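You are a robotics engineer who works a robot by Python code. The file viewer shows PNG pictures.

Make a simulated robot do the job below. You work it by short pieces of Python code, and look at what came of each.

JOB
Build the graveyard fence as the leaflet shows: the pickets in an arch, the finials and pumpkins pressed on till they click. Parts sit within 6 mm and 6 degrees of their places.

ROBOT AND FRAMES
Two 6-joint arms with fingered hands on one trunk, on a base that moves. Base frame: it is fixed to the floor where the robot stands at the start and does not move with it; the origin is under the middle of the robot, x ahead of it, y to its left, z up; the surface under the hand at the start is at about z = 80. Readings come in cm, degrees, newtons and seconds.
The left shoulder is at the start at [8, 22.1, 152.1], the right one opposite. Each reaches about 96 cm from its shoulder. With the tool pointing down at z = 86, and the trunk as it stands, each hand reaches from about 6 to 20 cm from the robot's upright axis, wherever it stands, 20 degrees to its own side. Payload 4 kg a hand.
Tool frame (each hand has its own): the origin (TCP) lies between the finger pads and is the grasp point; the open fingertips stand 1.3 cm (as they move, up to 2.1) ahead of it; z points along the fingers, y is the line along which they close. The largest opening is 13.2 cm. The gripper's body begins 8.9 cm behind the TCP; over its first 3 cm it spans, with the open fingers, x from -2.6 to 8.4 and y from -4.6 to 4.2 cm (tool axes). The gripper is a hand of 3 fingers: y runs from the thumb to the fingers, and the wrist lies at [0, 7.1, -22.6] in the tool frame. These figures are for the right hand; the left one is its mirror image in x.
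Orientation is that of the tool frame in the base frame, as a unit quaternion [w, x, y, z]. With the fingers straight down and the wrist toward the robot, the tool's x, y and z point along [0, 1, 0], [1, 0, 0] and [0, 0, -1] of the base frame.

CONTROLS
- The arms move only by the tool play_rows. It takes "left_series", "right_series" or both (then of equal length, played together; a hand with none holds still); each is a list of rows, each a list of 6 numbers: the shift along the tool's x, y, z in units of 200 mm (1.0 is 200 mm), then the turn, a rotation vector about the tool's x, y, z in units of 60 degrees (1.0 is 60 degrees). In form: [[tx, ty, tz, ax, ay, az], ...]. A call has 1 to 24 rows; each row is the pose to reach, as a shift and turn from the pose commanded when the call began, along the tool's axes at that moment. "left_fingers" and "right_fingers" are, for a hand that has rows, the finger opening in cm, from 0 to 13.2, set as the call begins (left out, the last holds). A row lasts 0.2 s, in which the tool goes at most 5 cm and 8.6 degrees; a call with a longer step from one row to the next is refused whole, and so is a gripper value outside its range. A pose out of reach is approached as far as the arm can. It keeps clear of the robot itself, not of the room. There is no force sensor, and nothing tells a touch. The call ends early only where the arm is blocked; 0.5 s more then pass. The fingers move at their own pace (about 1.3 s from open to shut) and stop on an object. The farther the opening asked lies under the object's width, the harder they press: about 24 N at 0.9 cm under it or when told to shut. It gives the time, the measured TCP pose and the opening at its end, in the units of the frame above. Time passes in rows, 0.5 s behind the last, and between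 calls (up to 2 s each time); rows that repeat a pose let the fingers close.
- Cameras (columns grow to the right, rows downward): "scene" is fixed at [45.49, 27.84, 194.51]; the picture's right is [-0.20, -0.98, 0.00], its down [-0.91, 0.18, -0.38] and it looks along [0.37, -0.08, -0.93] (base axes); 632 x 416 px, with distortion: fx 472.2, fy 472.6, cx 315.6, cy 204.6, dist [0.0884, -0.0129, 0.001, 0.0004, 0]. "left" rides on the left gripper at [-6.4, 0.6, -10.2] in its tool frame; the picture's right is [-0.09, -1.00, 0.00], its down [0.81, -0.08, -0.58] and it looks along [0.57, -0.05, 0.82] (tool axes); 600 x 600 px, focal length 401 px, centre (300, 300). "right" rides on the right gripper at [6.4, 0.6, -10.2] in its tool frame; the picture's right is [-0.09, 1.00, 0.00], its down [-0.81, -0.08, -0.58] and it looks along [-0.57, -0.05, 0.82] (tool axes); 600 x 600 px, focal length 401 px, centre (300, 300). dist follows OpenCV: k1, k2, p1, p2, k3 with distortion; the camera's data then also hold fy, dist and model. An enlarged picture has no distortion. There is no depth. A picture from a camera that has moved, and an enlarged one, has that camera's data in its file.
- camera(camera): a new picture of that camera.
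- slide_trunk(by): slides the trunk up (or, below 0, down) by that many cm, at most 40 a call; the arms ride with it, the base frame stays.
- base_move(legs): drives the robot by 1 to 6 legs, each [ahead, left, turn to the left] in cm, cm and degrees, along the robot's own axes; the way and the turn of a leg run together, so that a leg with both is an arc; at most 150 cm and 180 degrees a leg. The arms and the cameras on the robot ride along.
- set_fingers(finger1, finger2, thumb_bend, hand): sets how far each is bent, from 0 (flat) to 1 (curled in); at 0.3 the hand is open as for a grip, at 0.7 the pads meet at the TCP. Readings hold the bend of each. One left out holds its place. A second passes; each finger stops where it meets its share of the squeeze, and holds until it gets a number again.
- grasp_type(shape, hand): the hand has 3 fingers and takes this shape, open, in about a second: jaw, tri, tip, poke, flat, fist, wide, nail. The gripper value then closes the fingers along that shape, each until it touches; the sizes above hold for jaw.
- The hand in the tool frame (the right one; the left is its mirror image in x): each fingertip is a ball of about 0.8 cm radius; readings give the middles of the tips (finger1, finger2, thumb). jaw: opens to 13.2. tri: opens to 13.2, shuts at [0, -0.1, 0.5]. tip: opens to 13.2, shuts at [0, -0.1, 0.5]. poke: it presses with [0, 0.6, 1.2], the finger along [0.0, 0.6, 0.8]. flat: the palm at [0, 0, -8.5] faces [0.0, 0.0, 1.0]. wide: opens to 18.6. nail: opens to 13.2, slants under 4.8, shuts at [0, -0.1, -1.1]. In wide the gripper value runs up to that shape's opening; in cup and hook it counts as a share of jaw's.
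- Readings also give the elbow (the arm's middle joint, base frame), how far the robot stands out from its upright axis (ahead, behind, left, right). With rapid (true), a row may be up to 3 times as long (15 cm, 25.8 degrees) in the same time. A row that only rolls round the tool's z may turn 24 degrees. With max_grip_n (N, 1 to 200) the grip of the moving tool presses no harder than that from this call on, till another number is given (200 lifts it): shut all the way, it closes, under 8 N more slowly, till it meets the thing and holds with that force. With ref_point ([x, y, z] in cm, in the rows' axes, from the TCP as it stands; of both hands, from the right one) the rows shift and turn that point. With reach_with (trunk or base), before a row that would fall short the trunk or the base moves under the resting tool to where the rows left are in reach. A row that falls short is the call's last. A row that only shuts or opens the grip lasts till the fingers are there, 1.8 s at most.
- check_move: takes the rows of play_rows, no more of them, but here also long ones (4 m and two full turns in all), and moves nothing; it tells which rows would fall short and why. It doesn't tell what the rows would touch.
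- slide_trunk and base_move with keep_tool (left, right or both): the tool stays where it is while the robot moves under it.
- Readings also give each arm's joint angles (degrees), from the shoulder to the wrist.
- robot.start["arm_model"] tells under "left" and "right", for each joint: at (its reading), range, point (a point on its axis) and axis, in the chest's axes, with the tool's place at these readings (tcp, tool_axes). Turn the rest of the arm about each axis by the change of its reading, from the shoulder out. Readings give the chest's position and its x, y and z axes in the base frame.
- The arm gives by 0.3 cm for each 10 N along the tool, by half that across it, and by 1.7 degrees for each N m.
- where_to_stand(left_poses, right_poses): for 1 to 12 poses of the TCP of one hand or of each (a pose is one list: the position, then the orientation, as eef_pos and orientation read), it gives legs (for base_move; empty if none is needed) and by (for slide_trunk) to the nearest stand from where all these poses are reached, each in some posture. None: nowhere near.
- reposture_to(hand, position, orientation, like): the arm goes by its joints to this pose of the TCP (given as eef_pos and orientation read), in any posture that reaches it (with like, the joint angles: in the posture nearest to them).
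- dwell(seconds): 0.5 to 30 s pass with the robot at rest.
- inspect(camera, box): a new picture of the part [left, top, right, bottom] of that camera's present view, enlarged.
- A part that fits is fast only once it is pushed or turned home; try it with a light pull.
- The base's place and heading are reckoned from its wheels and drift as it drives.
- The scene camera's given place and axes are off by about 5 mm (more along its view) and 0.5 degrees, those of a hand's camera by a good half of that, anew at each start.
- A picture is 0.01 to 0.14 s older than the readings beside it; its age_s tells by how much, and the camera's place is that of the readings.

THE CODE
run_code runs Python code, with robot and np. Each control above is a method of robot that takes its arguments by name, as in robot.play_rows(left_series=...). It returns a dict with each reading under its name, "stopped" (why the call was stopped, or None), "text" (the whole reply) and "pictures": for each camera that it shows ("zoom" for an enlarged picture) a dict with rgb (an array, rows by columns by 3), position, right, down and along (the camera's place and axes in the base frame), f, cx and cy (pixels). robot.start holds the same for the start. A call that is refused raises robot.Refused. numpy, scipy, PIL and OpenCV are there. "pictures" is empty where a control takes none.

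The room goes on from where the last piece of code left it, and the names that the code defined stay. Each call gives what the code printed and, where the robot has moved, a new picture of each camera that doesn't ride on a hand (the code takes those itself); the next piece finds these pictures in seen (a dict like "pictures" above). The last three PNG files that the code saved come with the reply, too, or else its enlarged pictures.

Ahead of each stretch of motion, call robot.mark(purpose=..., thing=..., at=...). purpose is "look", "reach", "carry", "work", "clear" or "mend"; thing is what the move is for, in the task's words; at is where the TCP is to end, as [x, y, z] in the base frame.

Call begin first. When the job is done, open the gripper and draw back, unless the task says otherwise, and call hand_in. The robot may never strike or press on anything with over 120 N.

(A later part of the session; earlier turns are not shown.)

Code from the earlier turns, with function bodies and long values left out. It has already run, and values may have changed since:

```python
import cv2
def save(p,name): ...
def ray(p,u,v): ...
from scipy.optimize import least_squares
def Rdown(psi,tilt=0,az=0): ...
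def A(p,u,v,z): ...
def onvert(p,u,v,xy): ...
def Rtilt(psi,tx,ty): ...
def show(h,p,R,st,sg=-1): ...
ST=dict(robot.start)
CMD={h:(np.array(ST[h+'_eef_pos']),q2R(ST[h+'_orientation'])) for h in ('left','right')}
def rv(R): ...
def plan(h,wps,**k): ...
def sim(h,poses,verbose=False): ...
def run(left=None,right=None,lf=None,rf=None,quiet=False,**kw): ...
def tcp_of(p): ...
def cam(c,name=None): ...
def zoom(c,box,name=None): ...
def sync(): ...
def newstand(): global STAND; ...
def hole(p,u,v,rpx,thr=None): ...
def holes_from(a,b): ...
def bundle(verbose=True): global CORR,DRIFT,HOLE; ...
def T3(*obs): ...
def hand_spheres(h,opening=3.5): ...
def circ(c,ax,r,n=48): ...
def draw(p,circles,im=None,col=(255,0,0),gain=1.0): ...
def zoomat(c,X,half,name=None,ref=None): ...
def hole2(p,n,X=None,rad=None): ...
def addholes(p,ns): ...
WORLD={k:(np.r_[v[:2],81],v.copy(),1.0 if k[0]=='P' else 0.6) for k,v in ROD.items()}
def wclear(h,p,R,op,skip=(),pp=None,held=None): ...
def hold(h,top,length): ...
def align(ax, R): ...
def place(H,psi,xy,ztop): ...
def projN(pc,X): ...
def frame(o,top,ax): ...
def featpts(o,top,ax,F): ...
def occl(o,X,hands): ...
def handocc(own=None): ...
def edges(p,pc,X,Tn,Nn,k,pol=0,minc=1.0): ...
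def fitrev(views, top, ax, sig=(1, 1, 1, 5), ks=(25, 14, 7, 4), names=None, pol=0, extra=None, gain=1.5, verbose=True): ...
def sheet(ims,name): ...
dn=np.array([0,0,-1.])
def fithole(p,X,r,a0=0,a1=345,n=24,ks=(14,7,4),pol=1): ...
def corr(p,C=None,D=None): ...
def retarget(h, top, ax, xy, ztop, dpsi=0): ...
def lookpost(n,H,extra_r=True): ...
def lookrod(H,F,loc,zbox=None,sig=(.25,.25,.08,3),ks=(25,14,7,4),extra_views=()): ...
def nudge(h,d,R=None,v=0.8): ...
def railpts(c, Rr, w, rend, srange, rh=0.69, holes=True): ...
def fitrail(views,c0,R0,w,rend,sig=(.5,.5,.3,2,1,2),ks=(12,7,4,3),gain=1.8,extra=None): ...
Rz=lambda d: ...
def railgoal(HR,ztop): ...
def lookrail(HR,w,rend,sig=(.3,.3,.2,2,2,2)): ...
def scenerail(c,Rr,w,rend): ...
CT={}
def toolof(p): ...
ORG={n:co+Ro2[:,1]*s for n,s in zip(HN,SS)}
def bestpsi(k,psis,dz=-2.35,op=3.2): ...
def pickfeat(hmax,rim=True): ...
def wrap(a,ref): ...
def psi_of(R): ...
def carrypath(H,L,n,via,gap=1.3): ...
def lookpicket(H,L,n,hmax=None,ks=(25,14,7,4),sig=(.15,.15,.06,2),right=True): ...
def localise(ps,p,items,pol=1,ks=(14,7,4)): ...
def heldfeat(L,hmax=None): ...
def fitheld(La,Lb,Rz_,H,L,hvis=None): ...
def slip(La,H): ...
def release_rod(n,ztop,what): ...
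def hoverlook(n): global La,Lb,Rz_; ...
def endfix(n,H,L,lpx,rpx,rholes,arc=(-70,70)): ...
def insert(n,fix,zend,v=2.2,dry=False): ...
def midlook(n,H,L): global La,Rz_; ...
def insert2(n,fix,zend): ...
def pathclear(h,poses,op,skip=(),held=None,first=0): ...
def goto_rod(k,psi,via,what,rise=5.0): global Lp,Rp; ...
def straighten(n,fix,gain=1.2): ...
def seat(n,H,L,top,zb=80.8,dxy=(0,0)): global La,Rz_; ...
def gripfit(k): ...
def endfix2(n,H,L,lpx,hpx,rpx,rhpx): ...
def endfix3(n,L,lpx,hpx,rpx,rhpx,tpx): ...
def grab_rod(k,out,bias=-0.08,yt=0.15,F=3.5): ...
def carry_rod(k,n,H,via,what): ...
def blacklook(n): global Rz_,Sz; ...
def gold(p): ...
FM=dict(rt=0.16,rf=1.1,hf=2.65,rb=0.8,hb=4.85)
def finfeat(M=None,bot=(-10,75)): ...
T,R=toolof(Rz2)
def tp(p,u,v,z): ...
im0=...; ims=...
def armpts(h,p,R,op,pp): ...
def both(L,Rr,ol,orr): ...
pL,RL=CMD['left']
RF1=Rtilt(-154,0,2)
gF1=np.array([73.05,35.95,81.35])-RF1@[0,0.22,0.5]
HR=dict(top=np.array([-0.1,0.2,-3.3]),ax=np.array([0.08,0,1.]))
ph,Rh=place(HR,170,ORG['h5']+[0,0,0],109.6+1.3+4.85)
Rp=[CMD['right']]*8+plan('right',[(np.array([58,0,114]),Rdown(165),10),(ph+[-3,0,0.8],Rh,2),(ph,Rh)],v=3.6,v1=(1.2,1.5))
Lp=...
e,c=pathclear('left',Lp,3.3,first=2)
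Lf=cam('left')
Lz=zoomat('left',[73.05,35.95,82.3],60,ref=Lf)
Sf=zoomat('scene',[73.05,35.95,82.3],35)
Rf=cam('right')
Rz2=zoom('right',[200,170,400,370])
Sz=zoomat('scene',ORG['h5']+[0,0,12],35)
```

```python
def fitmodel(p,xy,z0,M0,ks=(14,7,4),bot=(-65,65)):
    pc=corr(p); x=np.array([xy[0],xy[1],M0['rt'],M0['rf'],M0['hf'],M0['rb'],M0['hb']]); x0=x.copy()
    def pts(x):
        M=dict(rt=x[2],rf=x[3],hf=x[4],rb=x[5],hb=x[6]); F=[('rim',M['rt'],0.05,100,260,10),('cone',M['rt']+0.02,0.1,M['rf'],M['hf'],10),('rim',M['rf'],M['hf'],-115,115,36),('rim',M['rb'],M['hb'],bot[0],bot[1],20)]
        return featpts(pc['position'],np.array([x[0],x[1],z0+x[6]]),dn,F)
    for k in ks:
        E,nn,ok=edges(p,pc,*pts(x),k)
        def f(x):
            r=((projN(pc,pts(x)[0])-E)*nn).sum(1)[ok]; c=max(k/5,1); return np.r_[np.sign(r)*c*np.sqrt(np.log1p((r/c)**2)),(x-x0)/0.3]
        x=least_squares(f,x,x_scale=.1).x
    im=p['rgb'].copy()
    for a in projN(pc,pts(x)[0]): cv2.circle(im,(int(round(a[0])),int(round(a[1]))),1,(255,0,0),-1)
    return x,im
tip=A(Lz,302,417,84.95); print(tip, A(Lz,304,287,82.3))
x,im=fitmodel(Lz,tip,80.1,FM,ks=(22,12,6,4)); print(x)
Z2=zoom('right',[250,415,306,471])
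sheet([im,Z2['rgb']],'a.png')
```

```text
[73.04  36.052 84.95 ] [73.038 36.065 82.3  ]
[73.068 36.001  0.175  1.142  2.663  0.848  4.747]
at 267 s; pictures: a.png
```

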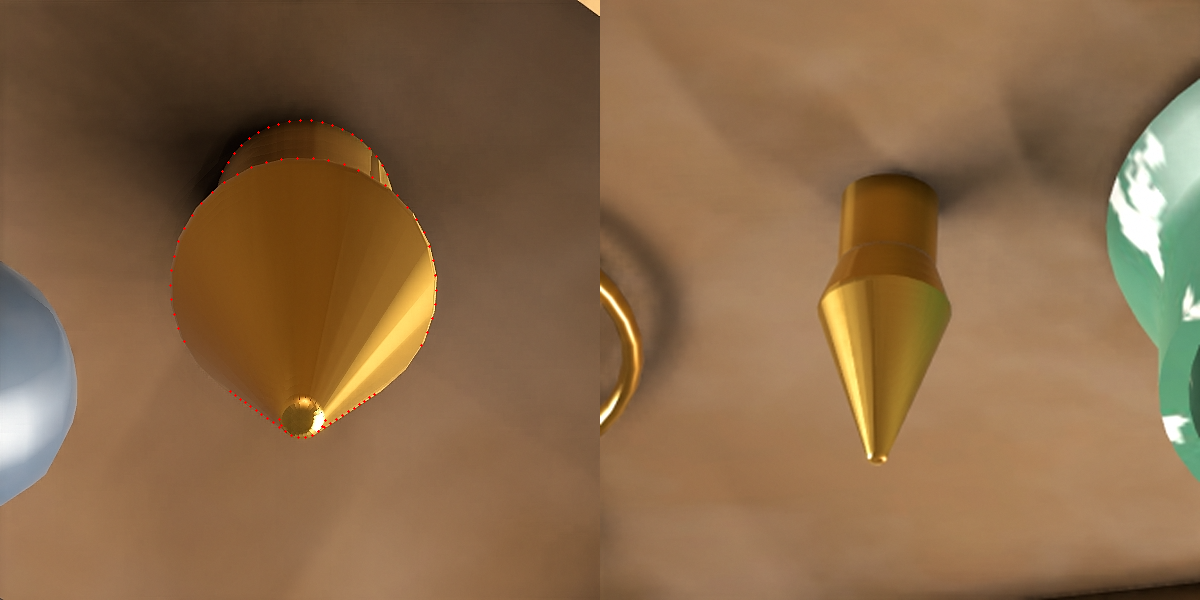

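```python
tip2=A(Z2,277,461,84.9); print(tip2)
x2,im2=fitmodel(Z2,tip2,80.1,dict(rt=.175,rf=1.142,hf=2.66,rb=.85,hb=4.8),ks=(12,6,4)); print(x2)
FM=dict(rt=0.175,rf=1.14,hf=2.68,rb=0.85,hb=4.8)
T,R=toolof(Rz2)
def fitnocc(views,*a,**k):
    global handocc
    ho=handocc; handocc=lambda own=None:[]
    try: return fitrev(views,*a,**k)
    finally: handocc=ho
def finfeat(h,M=None):
    M=M or FM; bot=(-75,-2) if h=='right' else (2,75)
    return [('rim',M['rt'],0.05,110,250,8),('cone',M['rt']+0.02,0.1,M['rf'],M['hf'],12),('rim',M['rf'],M['hf'],-85,85,22),('rim',M['rb'],M['hb'],bot[0],bot[1],16)]
t,a,ims=fitnocc([(Rz2,finfeat('right'))],T+R@tp(Rz2,306,544,-3.2),R@np.array([0.08,0,1]),sig=(.3,.3,.3,6),ks=(20,12,7,4))
print(R.T@(t-T),R.T@a,'bottom',R.T@(t+a*4.8-T),'world bottom',t+a*4.8,a)
sheet([im2,ims[0]],'a.png')
```

```text
[90.917 62.01  84.9  ]
[90.872 61.99   0.165  1.1    2.598  0.815  4.692]
fit [(50, 0.81)] shift [-0.02 -0.06  0.1  -1.82 -0.54]
[ 0.012  0.26  -3.307] [0.076 0.033 0.997] bottom [0.378 0.418 1.476] world bottom [ 70.231   5.611 110.725] [-0.029  0.001 -1.   ]
at 267 s; pictures: a.png
```

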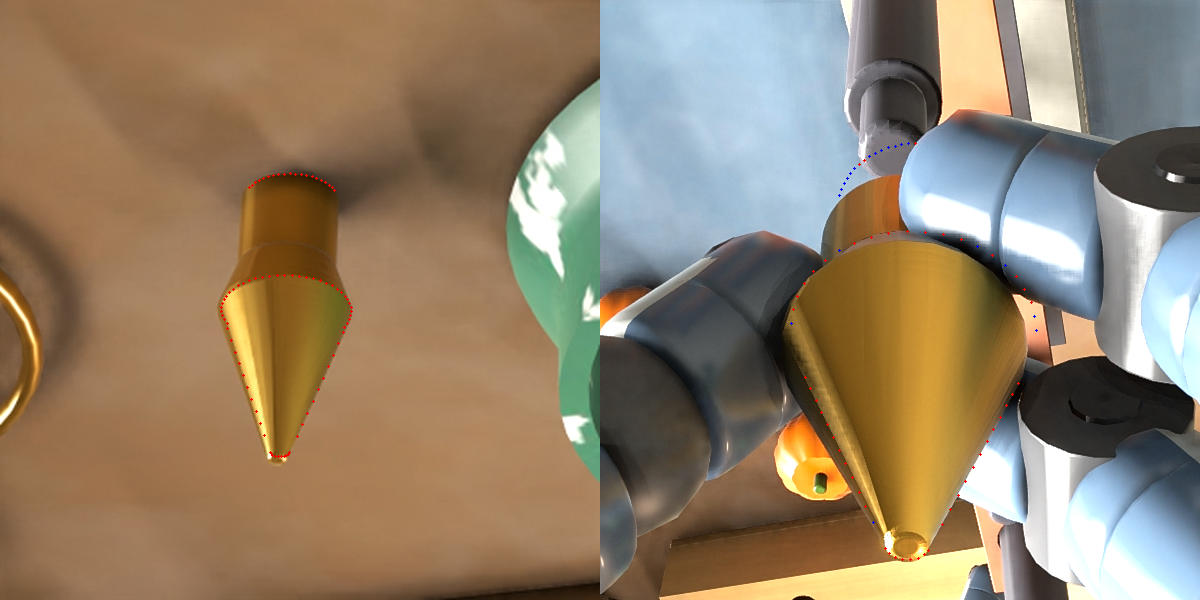

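```python
FM=dict(rt=0.17,rf=1.125,hf=2.65,rb=0.83,hb=4.78)
def dcirc(pc,c,ax,r,uv):
    U=projN(pc,np.array(circ(c,ax,r,180))); cen=projN(pc,c)[0]; d=np.linalg.norm(U-uv,axis=1); i=d.argmin(); t=U[(i+1)%180]-U[i-1]; nn=np.array([t[1],-t[0]])/np.linalg.norm(t)
    if nn@(U[i]-cen)<0: nn=-nn
    return (np.array(uv)-U[i])@nn
def fitpicks(p,tip,fl,bt,t0,a0):
    pc=corr(p); b1=np.cross(a0,[0,1.,0]); b1/=np.linalg.norm(b1); b2=np.cross(a0,b1)
    def un(x):
        a=a0+x[3]*b1+x[4]*b2; return t0+x[:3],a/np.linalg.norm(a)
    def f(x):
        t,a=un(x); return np.r_[projN(pc,t)[0]-tip,[dcirc(pc,t+a*FM['hf'],a,FM['rf'],u) for u in fl],[dcirc(pc,t+a*FM['hb'],a,FM['rb'],u) for u in bt]]
    s=least_squares(f,np.zeros(5),x_scale=.1,diff_step=None,jac='3-point'); print('res',s.fun.round(1)); return un(s.x)
T,R=toolof(Rz2)
t,a=fitpicks(Rz2,(306,544),[(184,325),(428,345),(300,241),(215,275),(395,278)],[(297,175),(250,193),(226,228)],T+R@tp(Rz2,306,544,-3.2),R@np.array([0.08,0,1]))
print(R.T@(t-T),R.T@a,'bottom',R.T@(t+a*FM['hb']-T))
t,a,ims=fitnocc([(Rz2,finfeat('right'))],t,a,sig=(.3,.3,.3,6),ks=(5,4))
print(R.T@(t-T),R.T@a,'bottom',R.T@(t+a*FM['hb']-T),'world bottom',t+a*FM['hb'],a)
pg,pa,im2=fitnocc([(Rz2,[('rim',.55,1.15,-100,100,24),('side',.55,1.3,2.3,5),('rim',.38,1.15,-70,70,10),('rim',.38,0.12,150,265,10)])],A(Rz2,291,147,109.6),dn,sig=(.3,.3,.3,.3),ks=(10,6,4)); print(pg,A(Rz2,291,147,109.6))
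sheet([ims[0],im2[0]],'a.png')
```

```text
res [ 0.2  0.  -0.7  0.9  1.2 -0.3 -1.3 -0.1  0.1  0.6]
[ 0.299  0.284 -3.569] [-0.033 -0.008  0.999] bottom [0.14  0.247 1.208]
fit [(67, 0.41)] shift [-0.02 -0.05  0.05  0.38 -0.15]
[ 0.35   0.294 -3.62 ] [-0.037 -0.014  0.999] bottom [0.173 0.228 1.157] world bottom [ 70.45    5.754 111.059] [ 0.037  0.104 -0.994]
fit [(49, 0.67)] shift [-0.06 -0.08  0.28 -0.07 -0.03]
[ 70.373   5.263 109.878] [ 70.437   5.341 109.6  ]
at 267 s; pictures: a.png
```

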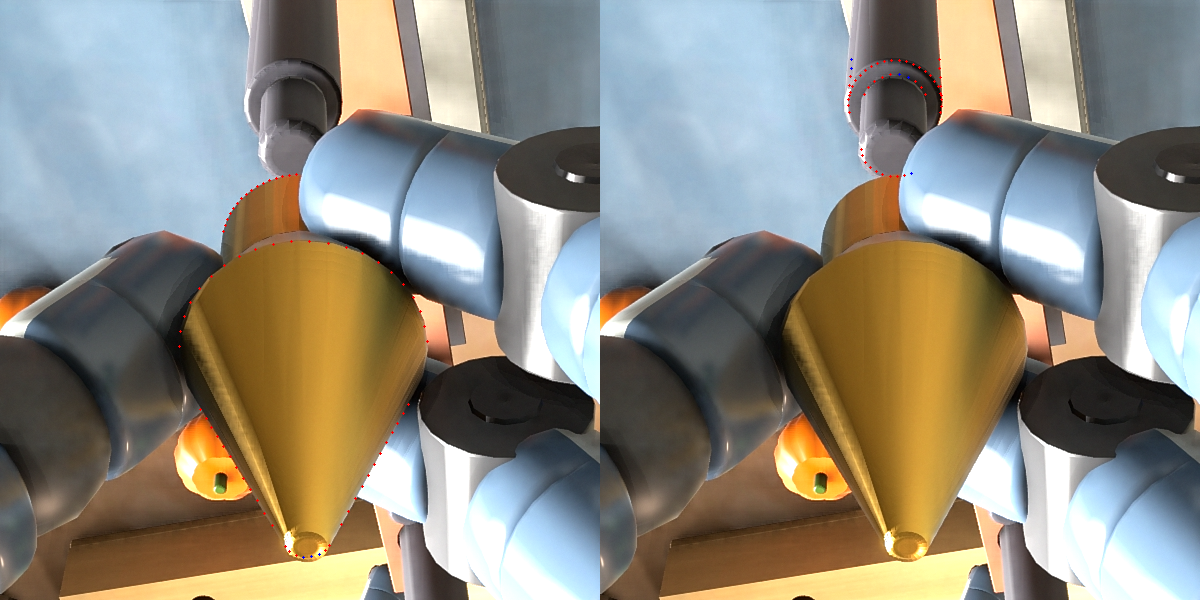

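```python
def seenfrom(h,p,R,X,op=0.6):
    c,Mc=CT[h]; o=p+R@c; M=R@Mc; Y=(np.atleast_2d(X)-o)@M; uv=np.c_[300+401*Y[:,0]/Y[:,2],300+401*Y[:,1]/Y[:,2]]
    S=hand_spheres(h,op); S=np.vstack([S[:27],(S[:26]+S[1:27])[[i for i in range(26) if i%9!=8]]/2,[[0,.2,-.6,1.15],[0,.2,-2,.7]]])
    return uv.round(0),occl(o,np.atleast_2d(X),[(p+S[:,:3]@R.T,S[:,3]+0.1)])
for pw,psi in (([71.5,25,113],-160),([73,25,113],-160),([74,25,113],-160),([74,24,114],-163)):
    print(pw,psi,seenfrom('left',np.array(pw),Rdown(psi),np.array([[70.4,5.4,109],[70.4,5.4,111],[70.4,5.4,115.5]])))
    show('left',pw,Rdown(psi),(19.7,-0.5,156))
```

```text
[71.5, 25, 113] -160 (array([[151., 478.],
       [140., 510.],
       [111., 601.]]), array([ True,  True,  True]))
left (19.7, -0.5, 156) [ 71.5  25.  113. ] [   2.    5.  120.  -12.  -87. -165.] err 0.0 elbow [ 35.  22. 119.] wrist [ 65.  23. 136.]
[73, 25, 113] -160 (array([[127., 472.],
       [114., 504.],
       [ 79., 596.]]), array([ True,  True,  True]))
left (19.7, -0.5, 156) [ 73  25 113] [   1.    7.  118.  -12.  -86. -165.] err 0.0 elbow [ 36.  22. 119.] wrist [ 66.  23. 136.]
[74, 25, 113] -160 (array([[110., 468.],
       [ 97., 500.],
       [ 58., 592.]]), array([ True,  True,  True]))
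left (19.7, -0.5, 156) [ 74  25 113] [   1.    8.  116.  -12.  -86. -165.] err 0.0 elbow [ 37.  22. 119.] wrist [ 67.  23. 136.]
[74, 24, 114] -163 (array([[134., 451.],
       [123., 481.],
       [ 90., 566.]]), array([ True,  True,  True]))
left (19.7, -0.5, 156) [ 74  24 114] [   1.    9.  117.  -11.  -87. -167.] err 0.0 elbow [ 37.  22. 120.] wrist [ 67.  22. 137.]
at 267 s; pictures: none, as the robot has not moved
```

```python
for pw,psi in (([66,25,112],-160),([64.5,24,112],-160),([64.5,22,112],-160),([65,21,113],-162)):
    print(pw,psi,seenfrom('left',np.array(pw),Rdown(psi),np.array([[70.4,5.4,109],[70.4,5.4,111],[70.4,5.4,115.5]])))
    show('left',pw,Rdown(psi),(19.7,-0.5,156))
```

```text
[66, 25, 112] -160 (array([[231., 513.],
       [226., 547.],
       [213., 642.]]), array([False, False, False]))
left (19.7, -0.5, 156) [ 66  25 112] [   2.   -4.  128.  -12.  -86. -165.] err 0.0 elbow [ 29.  22. 118.] wrist [ 59.  23. 135.]
[64.5, 24, 112] -160 (array([[259., 511.],
       [256., 545.],
       [248., 640.]]), array([False, False, False]))
left (19.7, -0.5, 156) [ 64.5  24.  112. ] [  -0.   -6.  131.  -13.  -86. -164.] err 0.0 elbow [ 28.  22. 118.] wrist [ 58.  22. 135.]
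[64.5, 22, 112] -160 (array([[271., 496.],
       [269., 530.],
       [263., 628.]]), array([False, False, False]))
left (19.7, -0.5, 156) [ 64.5  22.  112. ] [  -4.   -6.  130.  -15.  -87. -161.] err 0.0 elbow [ 28.  22. 118.] wrist [ 58.  20. 135.]
[65, 21, 113] -162 (array([[280., 471.],
       [278., 503.],
       [274., 595.]]), array([False, False, False]))
left (19.7, -0.5, 156) [ 65  21 113] [  -5.   -4.  131.  -15.  -89. -162.] err 0.0 elbow [ 29.  22. 118.] wrist [ 58.  19. 136.]
at 267 s; pictures: none, as the robot has not moved
```

```python
Tl,Rl=toolof(Lz); p0,R0=CMD['left']
d=np.array([x[0],x[1],0])-(Tl+Rl@[0,0.22,0.5]); d[2]=81.75-(Tl[2]+p0[2])/2; print(d)
robot.mark(purpose='reach',thing='finial',at=[float(v) for v in p0+d])
run(left=plan('left',[(p0+[d[0],d[1],-1.5],R0,1),(p0+d,R0)],v=1.8,v1=(0.9,1.5)))
run(left=[CMD['left']],lf=0,max_grip_n=7); print(ST['left_fingertips'])
La=zoom('left',[200,170,400,370]); save(La,'a.png')
```

```text
[-0.085 -0.188 -6.492]
left t 268.8 pos [73.352 35.994 81.694] err [ 0.19  0.15 -0.17] [-0.09  0.03 -0.16] open 3.54 q [  14.    9.   61.  -17.  -31. -157.] chest z 156.11
left t 270.6 pos [73.122 35.843 81.584] err [-0.04  0.   -0.28] [-0.09  0.03 -0.16] open 1.06 q [  14.    9.   61.  -17.  -31. -157.] chest z 156.11
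[[-1.22, 1.25, 0.51], [1.18, 1.18, 0.48], [-0.06, -1.21, 0.27]]
at 271 s; pictures: scene, a.png
```

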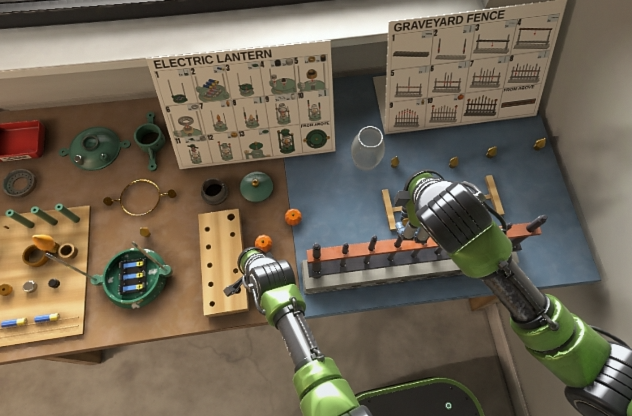

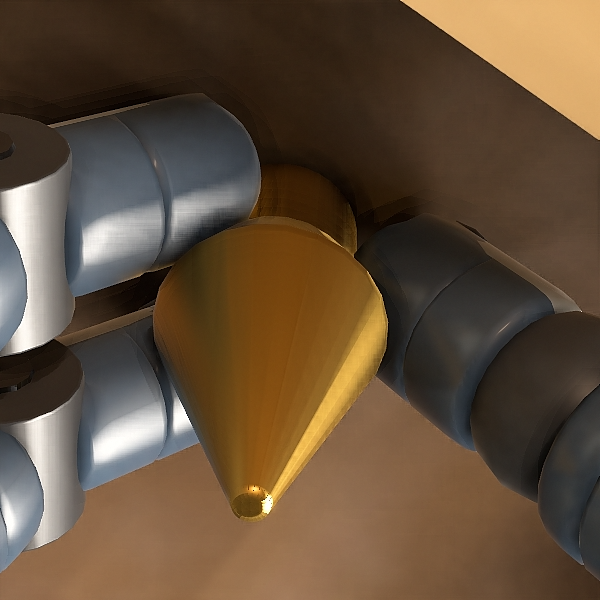

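```python
def aim(h,p,t,a,target,hb):
    # pose that puts the held part's axis vertical and its bottom at target (all as seen in picture p), as a step from the commanded pose
    T,R=toolof(p); b=R.T@(t+a*hb-T); ax=R.T@a; R1=align(ax,R); T1=np.array(target)-R1@b
    p0,R0=CMD[h]; return p0+(T1-T),(R1@R.T)@R0
pr1,Rr1=aim('right',Rz2,t,a,[70.40,5.32,111.05],FM['hb']); print(pr1,np.degrees(rv(Rr1@CMD['right'][1].T)))
p0,R0=CMD['left']
Lp=plan('left',[(p0+[0,0,7],R0,3),(np.array([68,32,108]),Rdown(-150),9),(np.array([64.5,24,112.5]),Rdown(-160))],v=4,v0=(1.2,1.5))
e,c=pathclear('left',Lp,1.2,skip=('F1',),first=2)
Rp=plan('right',[(pr1,Rr1)],v=0.8,w=1.5)
both(Lp,Rp,1.2,1)
if e<0.1 and c>0.8:
    WORLD.pop('F1')
    robot.mark(purpose='carry',thing='finial',at=[64.5,24,112.5])
    run(left=Lp,right=Rp,max_grip_n=14)
    Lf=cam('left'); Lz=zoomat('left',[70.4,5.4,111.5],60,ref=Lf); Rz2=zoom('right',[200,170,400,370])
    sheet([Lf['rgb'],Lz['rgb'],Rz2['rgb']],'a.png'); print(ST['left_fingertips'],ST['right_fingertips'])
```

```text
[ 70.715   5.305 112.423] [-5.985  2.133  0.   ]
left 13 rows; maxerr 0.0 min [  -1.   -5.   61.  -18.  -87. -163.] max [  14.    9.  130.  -12.  -32. -157.] maxstep 9.0
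  clearance 2.02 ('rackE', 2) start 0.97
left 13 rows; maxerr 0.0 min [  -1.   -5.   61.  -18.  -87. -163.] max [  14.    9.  130.  -12.  -32. -157.] maxstep 9.0
right 13 rows; maxerr 0.0 min [ -38.   16.  101.  -29.  -92. -140.] max [ -37.   18.  104.  -26.  -88. -138.] maxstep 1.0
arm-arm 5.8 at 12 of 13
left t 273.7 pos [ 64.457  23.983 112.304] err [-0.04 -0.02 -0.2 ] [-0.2  -0.28 -0.2 ] open 0.84 q [  -1.   -6.  131.  -13.  -87. -163.] chest z 156.08
right t 273.7 pos [ 70.834   5.412 112.384] err [ 0.12  0.11 -0.04] [-0.27  0.03 -0.08] open 0.54 q [ -39.   18.  101.  -30.  -92. -140.] chest z 156.08
[[-1.19, 1.19, 0.48], [1.18, 0.96, 0.47], [0.02, -1.09, 0.32]] [[1.18, 1.11, 0.55], [-1.22, 0.44, 0.44], [0.03, -1.04, 0.32]]
at 274 s; pictures: scene, a.png
```

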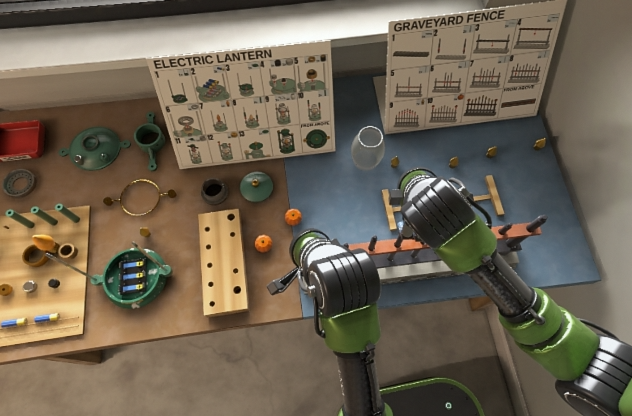

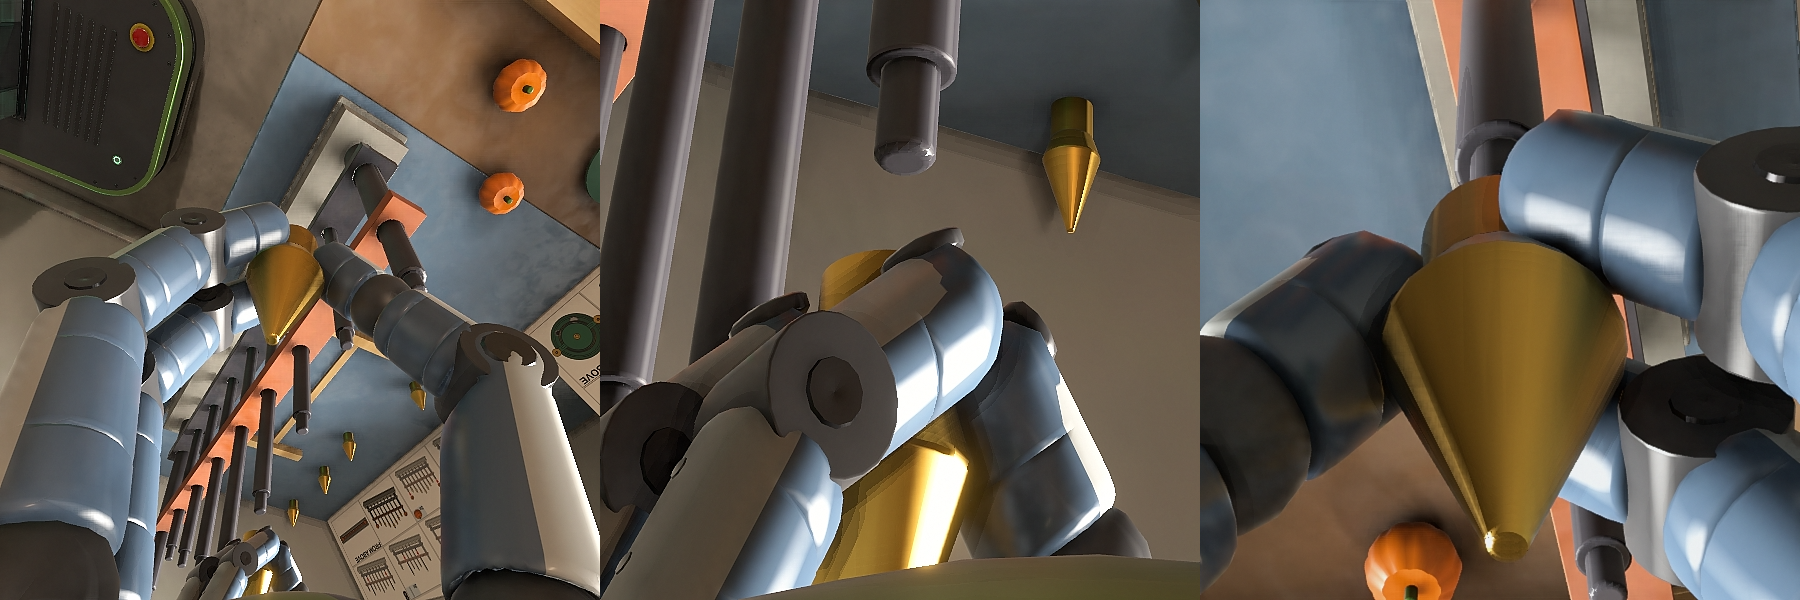

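```python
def heldfit(p,h,Hh,ks=(8,5,4)):
    T,R=toolof(p); t,a,ims=fitnocc([(p,finfeat(h))],T+R@Hh['top'],R@Hh['ax'],sig=(.3,.3,.3,6),ks=ks)
    Hn=dict(top=R.T@(t-T),ax=R.T@a); print('held top',Hn['top'].round(2),'ax',Hn['ax'].round(3),'bottom',(Hn['top']+Hn['ax']*FM['hb']).round(2),'world ax',a.round(3)); return t,a,Hn,ims[0]
HR=dict(top=np.array([0.33,0.29,-3.6]),ax=np.array([-0.036,-0.012,0.999]))
t,a,HR,im1=heldfit(Rz2,'right',HR); b=t+a*FM['hb']
PEGF=[('rim',.55,1.15,-100,100,24),('side',.55,1.3,1.9,4),('side',.38,0.25,1.0,5),('rim',.38,0.12,100,260,12)]
pgL,_,im2=fitnocc([(Lz,PEGF)],A(Lz,305,155,109.6),dn,sig=(.3,.3,.05,.5),ks=(10,6,4)); print('peg L',pgL)
pgR,_,im3=fitnocc([(Rz2,[('rim',.55,1.15,-100,25,24),('side',.55,1.3,2.3,5)])],A(Rz2,303,163,108.45)+[0,0,1.15],dn,sig=(.3,.3,.02,.3),ks=(10,6,4)); print('peg R',pgR)
bl,_,im4=fitnocc([(Lz,[('rim',FM['rb'],0,5,88,16)])],onvert(Lz,288,282,b),a,sig=(.2,.2,.2,.01),ks=(12,6,4)); print('bottom L',bl,'bottom R',b)
sheet([im1,im3[0],im2[0],im4[0]],'a.png')
```

```text
fit [(67, 0.31)] shift [-0.01 -0.02  0.02  0.11 -0.13]
held top [ 0.35  0.3  -3.62] ax [-0.039 -0.013  0.999] bottom [0.17 0.23 1.16] world ax [-0.005  0.003 -1.   ]
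fit [(48, 1.65)] shift [ 0.    0.03 -0.    0.08 -0.07]
peg L [ 70.271   5.442 109.6  ]
fit [(31, 1.27)] shift [ 0.02 -0.01 -0.    0.03  0.01]
peg R [ 70.608   5.337 109.6  ]
fit [(14, 0.55)] shift [-0.17 -0.06 -0.02 -0.   -0.  ]
bottom L [ 70.144   4.974 110.961] bottom R [ 70.596   5.132 111.25 ]
at 274 s; pictures: none, as the robot has not moved
```

View /tmp/a.png

```text
The path /tmp/a.png does not exist. Please provide a valid path.
```

```python
sheet([im3[0],im2[0],im4[0]],'b.png')
```

```text
at 274 s; pictures: b.png
```

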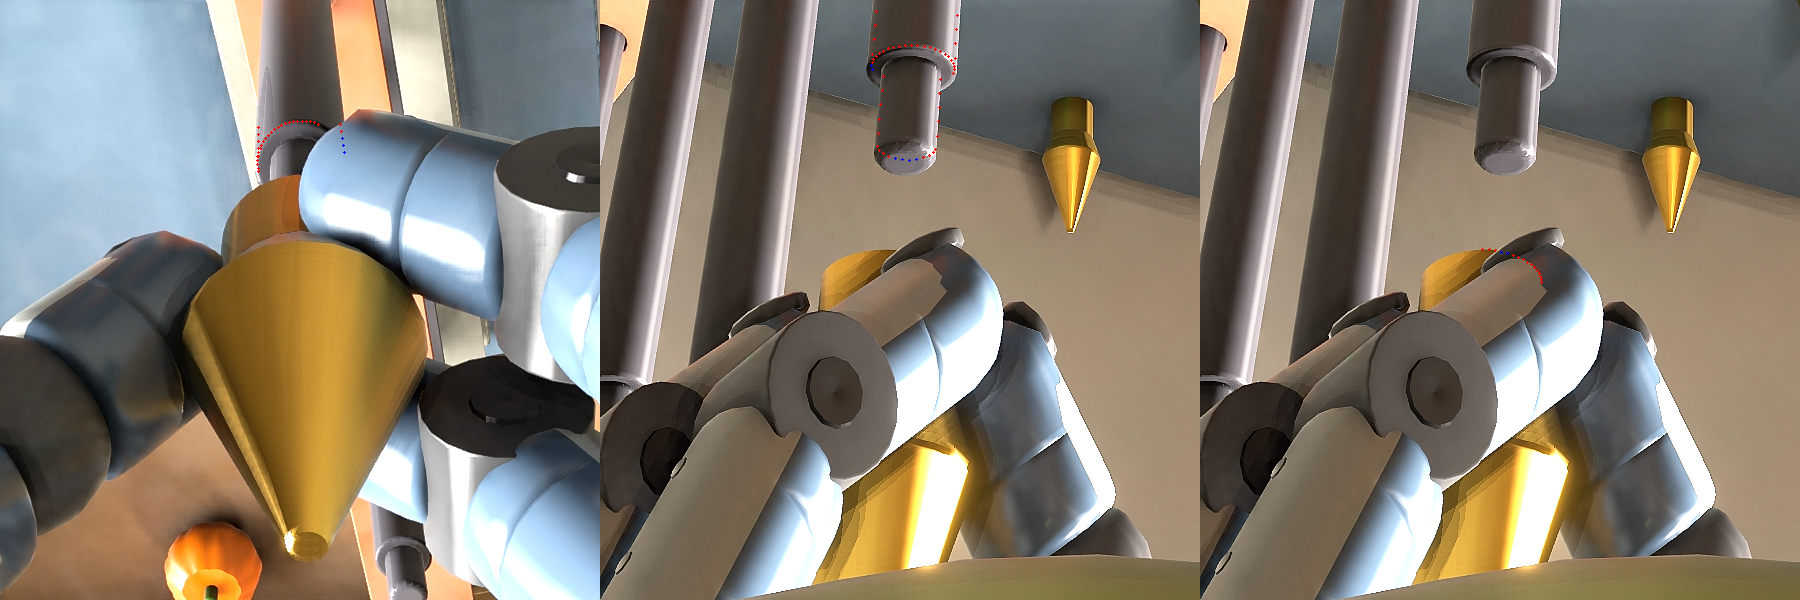

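```python
def fitpeg(p,X0,M0,ks=(14,7,4)):
    pc=corr(p); x=np.array([X0[0],X0[1],M0['R'],M0['r'],M0['l']]); x0=x.copy()
    def pts(x): return featpts(pc['position'],np.array([x[0],x[1],X0[2]]),dn,[('rim',x[2],x[4],-125,125,24),('side',x[2],x[4]+.15,x[4]+.8,4),('side',x[3],0.25,x[4]-.4,5),('rim',x[3]-0.07,0.03,130,230,8)])
    for k in ks:
        E,nn,ok=edges(p,pc,*pts(x),k)
        def f(x):
            r=((projN(pc,pts(x)[0])-E)*nn).sum(1)[ok]; c=max(k/5,1); return np.r_[np.sign(r)*c*np.sqrt(np.log1p((r/c)**2)),(x-x0)/0.3]
        x=least_squares(f,x,x_scale=.1).x
    im=np.clip(p['rgb']*1.5,0,255).astype(np.uint8)
    for a in projN(pc,pts(x)[0]): cv2.circle(im,(int(round(a[0])),int(round(a[1]))),1,(255,0,0),-1)
    return x,im
X0=A(Lz,305,160,109.65); print(X0,onvert(Lz,312,69,X0))
xp,im2=fitpeg(Lz,X0,dict(R=.6,r=.41,l=1.3),ks=(8,5,4)); print(xp)
bl,_,im4=fitnocc([(Lz,[('rim',FM['rb'],0,-88,-5,16)])],onvert(Lz,288,282,b),a,sig=(.2,.2,.2,.01),ks=(12,6,4)); print('bottom L',bl,'bottom R',b)
pgR,_,im3=fitnocc([(Rz2,[('rim',xp[2],xp[4],-100,15,24)])],A(Rz2,304,163,109.65-xp[4])+[0,0,xp[4]],dn,sig=(.3,.3,.02,.3),ks=(8,5,4)); print('peg R',pgR)
sheet([im3[0],im2,im4[0]],'a.png')
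```

```text
[ 70.284   5.392 109.65 ] [ 70.285   5.392 108.45 ]
[70.316  5.28   0.598  0.396  1.228]
fit [(16, 0.15)] shift [ 0.01  0.01 -0.   -0.    0.  ]
bottom L [ 70.321   5.042 110.972] bottom R [ 70.596   5.132 111.25 ]
fit [(24, 0.94)] shift [-0.    0.02 -0.   -0.   -0.  ]
peg R [ 70.571   5.39  109.65 ]
at 274 s; pictures: a.png
```

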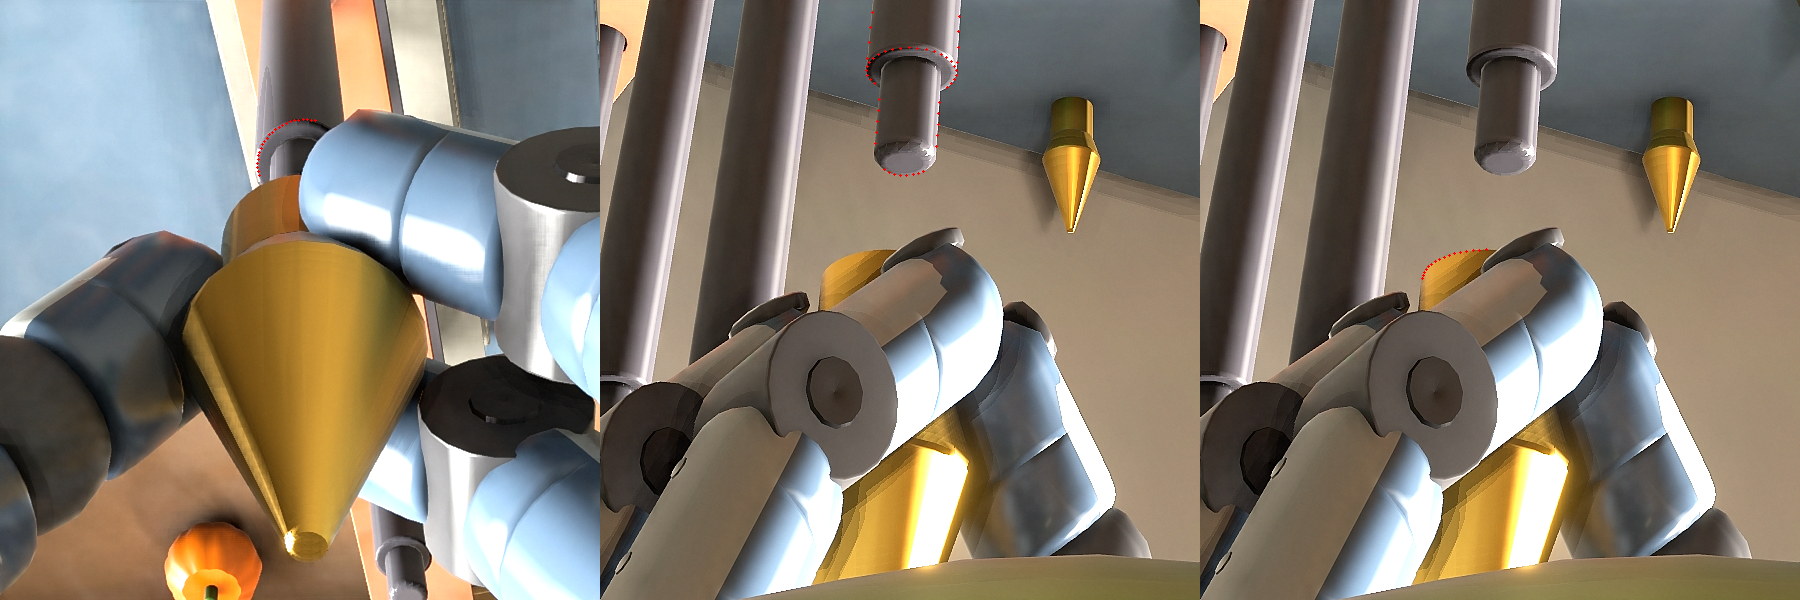

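```python
def combine(DR,oR,DL,oL,X):
    dr=(X-oR)/np.linalg.norm(X-oR); dl=(X-oL)/np.linalg.norm(X-oL); Mr=np.eye(3)-np.outer(dr,dr); Ml=np.eye(3)-np.outer(dl,dl)
    return np.linalg.solve(Mr+Ml,Mr@DR+Ml@DL)
PM=dict(R=.6,r=.4,l=1.22)
D=combine(b-pgR,corr(Rz2)['position'],bl-np.r_[xp[:2],109.65],corr(Lz)['position'],b); print(D)
p0,R0=CMD['right']
robot.mark(purpose='carry',thing='finial',at=[float(v) for v in p0-D-[0,0,1.2]])
run(right=plan('right',[(p0+[-D[0],-D[1],-0.6],R0,0.3),(p0-D-[0,0,0.55],R0)],v=0.6))
Lz=zoomat('left',[70.4,5.4,110.5],60); Rz2=zoom('right',[200,170,400,370]); t,a,Hn,im1=heldfit(Rz2,'right',HR)
sheet([Lz['rgb'],im1],'a.png')
```

```text
[ 0.015 -0.158  1.364]
right t 275.1 pos [ 70.754   5.452 110.404] err [ 0.05 -0.01 -0.11] [-0.27  0.03 -0.08] open 0.54 q [ -39.   17.   99.  -30.  -90. -139.] chest z 156.08
fit [(67, 0.29)] shift [-0.    0.    0.   -0.02  0.09]
held top [ 0.35  0.3  -3.62] ax [-0.037 -0.013  0.999] bottom [0.17 0.23 1.16] world ax [-0.005  0.002 -1.   ]
at 275 s; pictures: scene, a.png
```

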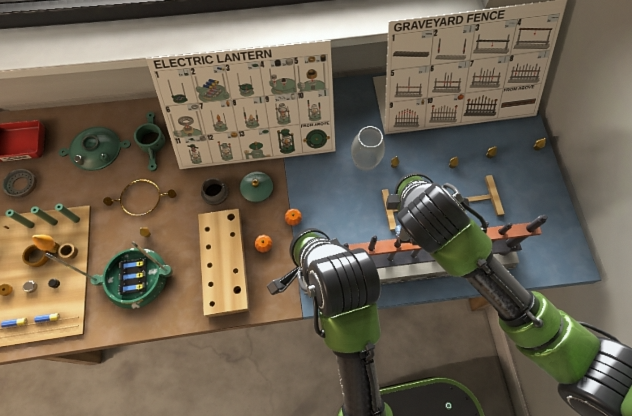

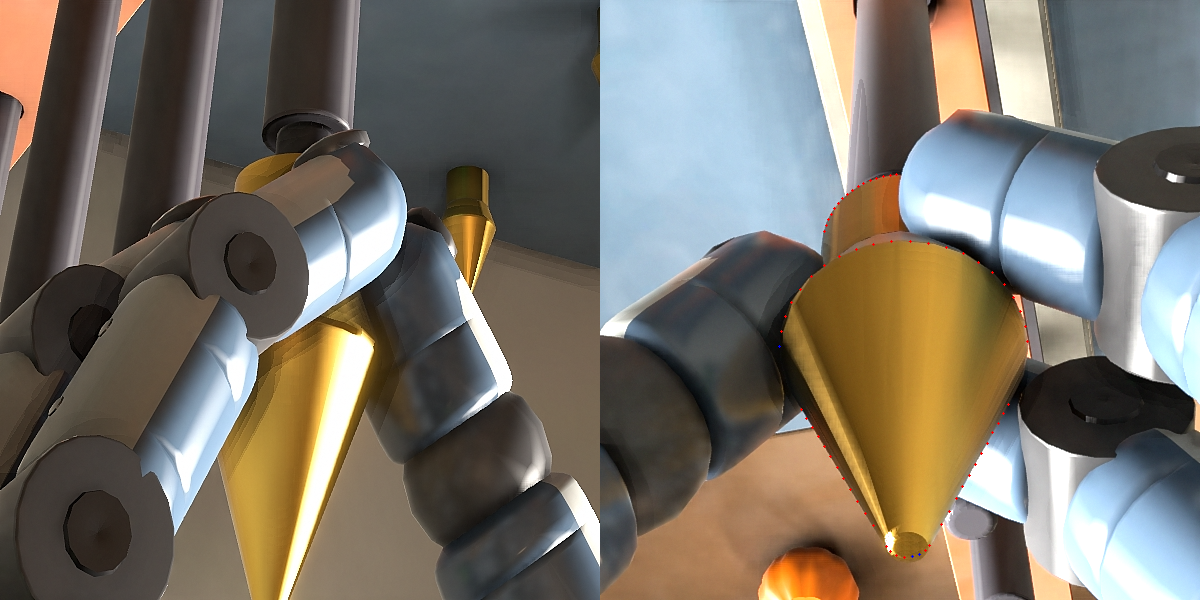

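```python
def gapL(Lz,X,a=dn):
    # shoulder rim and finial's bottom rim in the side picture
    sh,_,i1=fitnocc([(Lz,[('rim',.6,0,-90,-5,14),('side',.6,.1,1.2,6)])],X,dn,sig=(.2,.2,.02,.2),ks=(8,5,4),verbose=False); return sh,i1[0]
p0,R0=CMD['right']
robot.mark(purpose='work',thing='finial',at=[float(v) for v in p0-[0,0,0.65]])
run(right=plan('right',[(p0-[0,0,1.15],R0)],v=0.4),rf=0,max_grip_n=24)
Lz=zoomat('left',[70.4,5.4,109.5],40); Rz2=zoom('right',[200,170,400,370]); t,a,Hn,im1=heldfit(Rz2,'right',HR,ks=(14,8,5,4))
sheet([Lz['rgb'],im1],'a.png'); print(ST['right_fingertips'])
```

```text
right t 276.6 pos [ 70.803   5.482 109.494] err [0.1  0.02 0.13] [-0.27  0.03 -0.08] open 0.47 q [ -39.   17.   98.  -30.  -88. -138.] chest z 156.12
fit [(66, 0.25)] shift [-0.13  0.02  0.2   0.62 -0.25]
held top [ 0.37  0.43 -3.81] ax [-0.045 -0.023  0.999] bottom [0.15 0.32 0.96] world ax [ 0.006  0.006 -1.   ]
[[1.16, 1.14, 0.39], [-1.19, 0.08, 0.36], [0.04, -1.0, 0.15]]
at 277 s; pictures: scene, a.png
```

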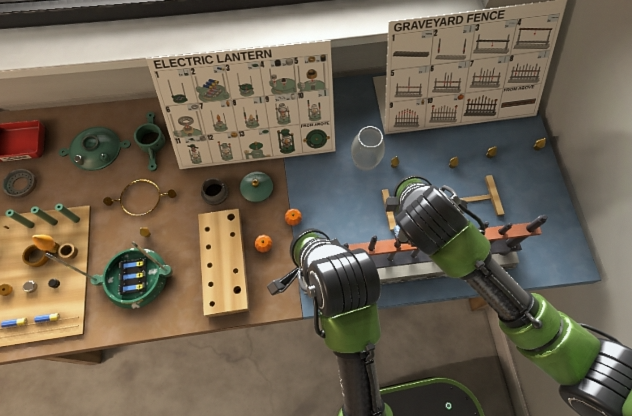

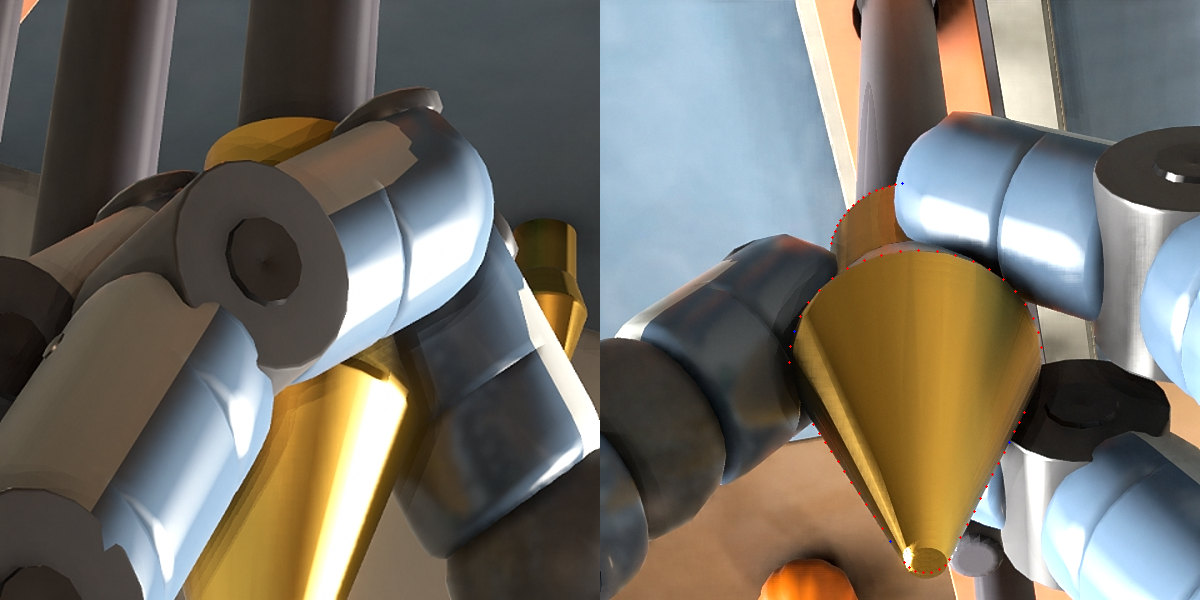

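```python
bl2,_,im4=fitnocc([(Lz,[('rim',FM['rb'],0,-80,10,16)])],onvert(Lz,304,165,bl),dn,sig=(.2,.02,.2,.01),ks=(20,12,6,4)); print('bottom L',bl2)
p0,R0=CMD['right']; pseat=p0+[0,0,0.3]
run(right=plan('right',[(p0+[0,0,1.0],R0)],v=0.5),max_grip_n=14)
Lz=zoomat('left',[70.4,5.4,109.5],40); Rz2=zoom('right',[200,170,400,370]); t,a,Hn,im1=heldfit(Rz2,'right',Hn,ks=(14,8,5,4))
sheet([im4[0],Lz['rgb'],im1],'a.png'); print(ST['right_fingertips'])
```

```text
fit [(16, 0.17)] shift [-0.06 -0.    0.03 -0.    0.  ]
bottom L [ 70.374   5.081 108.141]
right t 277.8 pos [ 70.853   5.602 110.414] err [0.15 0.14 0.05] [-0.27  0.03 -0.08] open 0.38 q [ -39.   17.   99.  -30.  -89. -138.] chest z 155.95
fit [(67, 0.25)] shift [ 0.08  0.   -0.13 -0.59  0.2 ]
held top [ 0.35  0.35 -3.69] ax [-0.04  -0.014  0.999] bottom [0.16 0.28 1.09] world ax [-0.003  0.006 -1.   ]
[[1.25, 1.08, 0.45], [-1.15, 0.19, 0.45], [-0.08, -1.07, 0.33]]
at 278 s; pictures: scene, a.png
```

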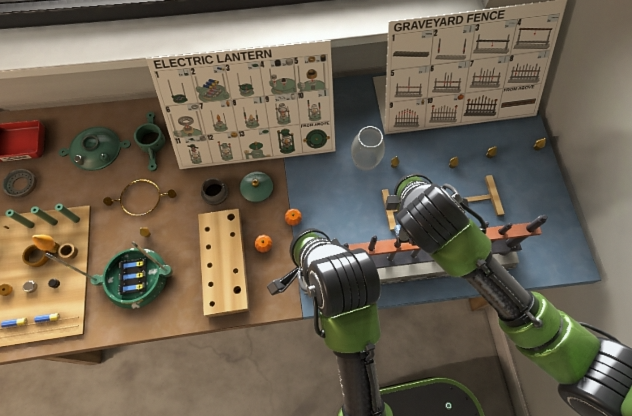

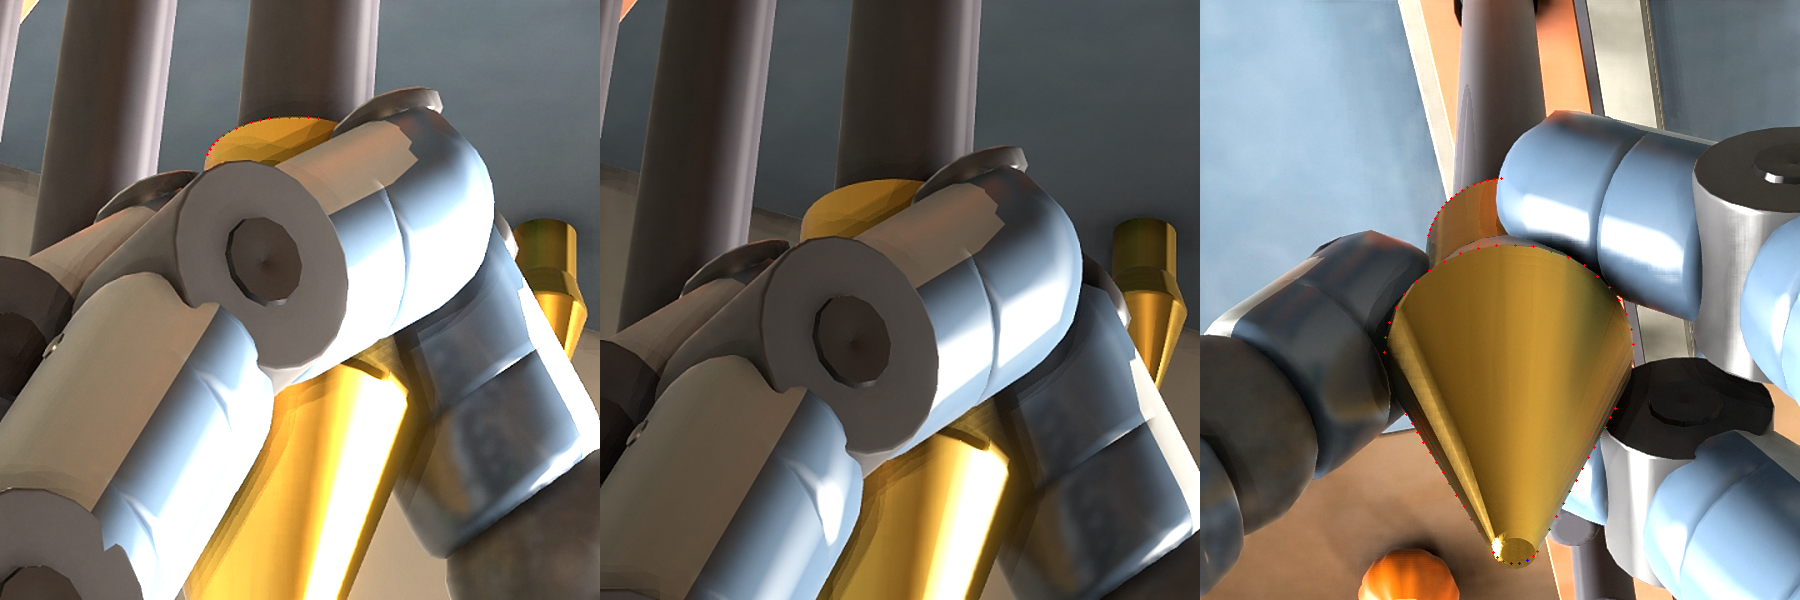

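```python
La=zoom('left',[200,170,400,370]); T,R=toolof(La)
tl,al,HL,iml=heldfit(La,'left',dict(top=np.array([0,0.3,-3.35]),ax=np.array([0,0,1.])),ks=(20,12,7,4))
save({'rgb':iml},'a.png')
TOP={'h1':104.65,'h2':107.15,'h3':109.65,'h4':112.15,'h5':109.65,'h6':107.15,'h7':104.65}
for pw,psi in (([63,-6,116],160),([63,-5,116],155),([63,-5,116],150)):
    print(pw,psi,seenfrom('right',np.array(pw),Rdown(psi),np.array([[70.9,11,106],[70.9,11,108.5],[70.9,11,113]]),op=3.4)); show('right',pw,Rdown(psi),(19.7,-0.5,156))
```

```text
fit [(69, 0.26)] shift [-0.4   0.24  0.08  3.66  0.94]
held top [-0.37  0.59 -3.43] ax [ 0.037 -0.054  0.998] bottom [-0.19  0.33  1.34] world ax [ 0.065 -0.02  -0.998]
[63, -6, 116] 160 (array([[302., 416.],
       [302., 445.],
       [302., 507.]]), array([False, False, False]))
right (19.7, -0.5, 156) [ 63  -6 116] [ -34.    4.  128.  -32. -103. -142.] err 0.0 elbow [ 33. -19. 119.] wrist [ 56.  -4. 139.]
[63, -5, 116] 155 (array([[317., 408.],
       [318., 436.],
       [321., 499.]]), array([False, False, False]))
right (19.7, -0.5, 156) [ 63  -5 116] [ -35.    5.  126.  -35. -105. -137.] err 0.0 elbow [ 34. -18. 119.] wrist [ 57.  -2. 139.]
[63, -5, 116] 150 (array([[337., 407.],
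       [340., 435.],
       [346., 497.]]), array([False, False, False]))
right (19.7, -0.5, 156) [ 63  -5 116] [ -36.    6.  125.  -38. -108. -134.] err 0.0 elbow [ 34. -18. 119.] wrist [ 57.  -1. 139.]
at 278 s; pictures: a.png
```

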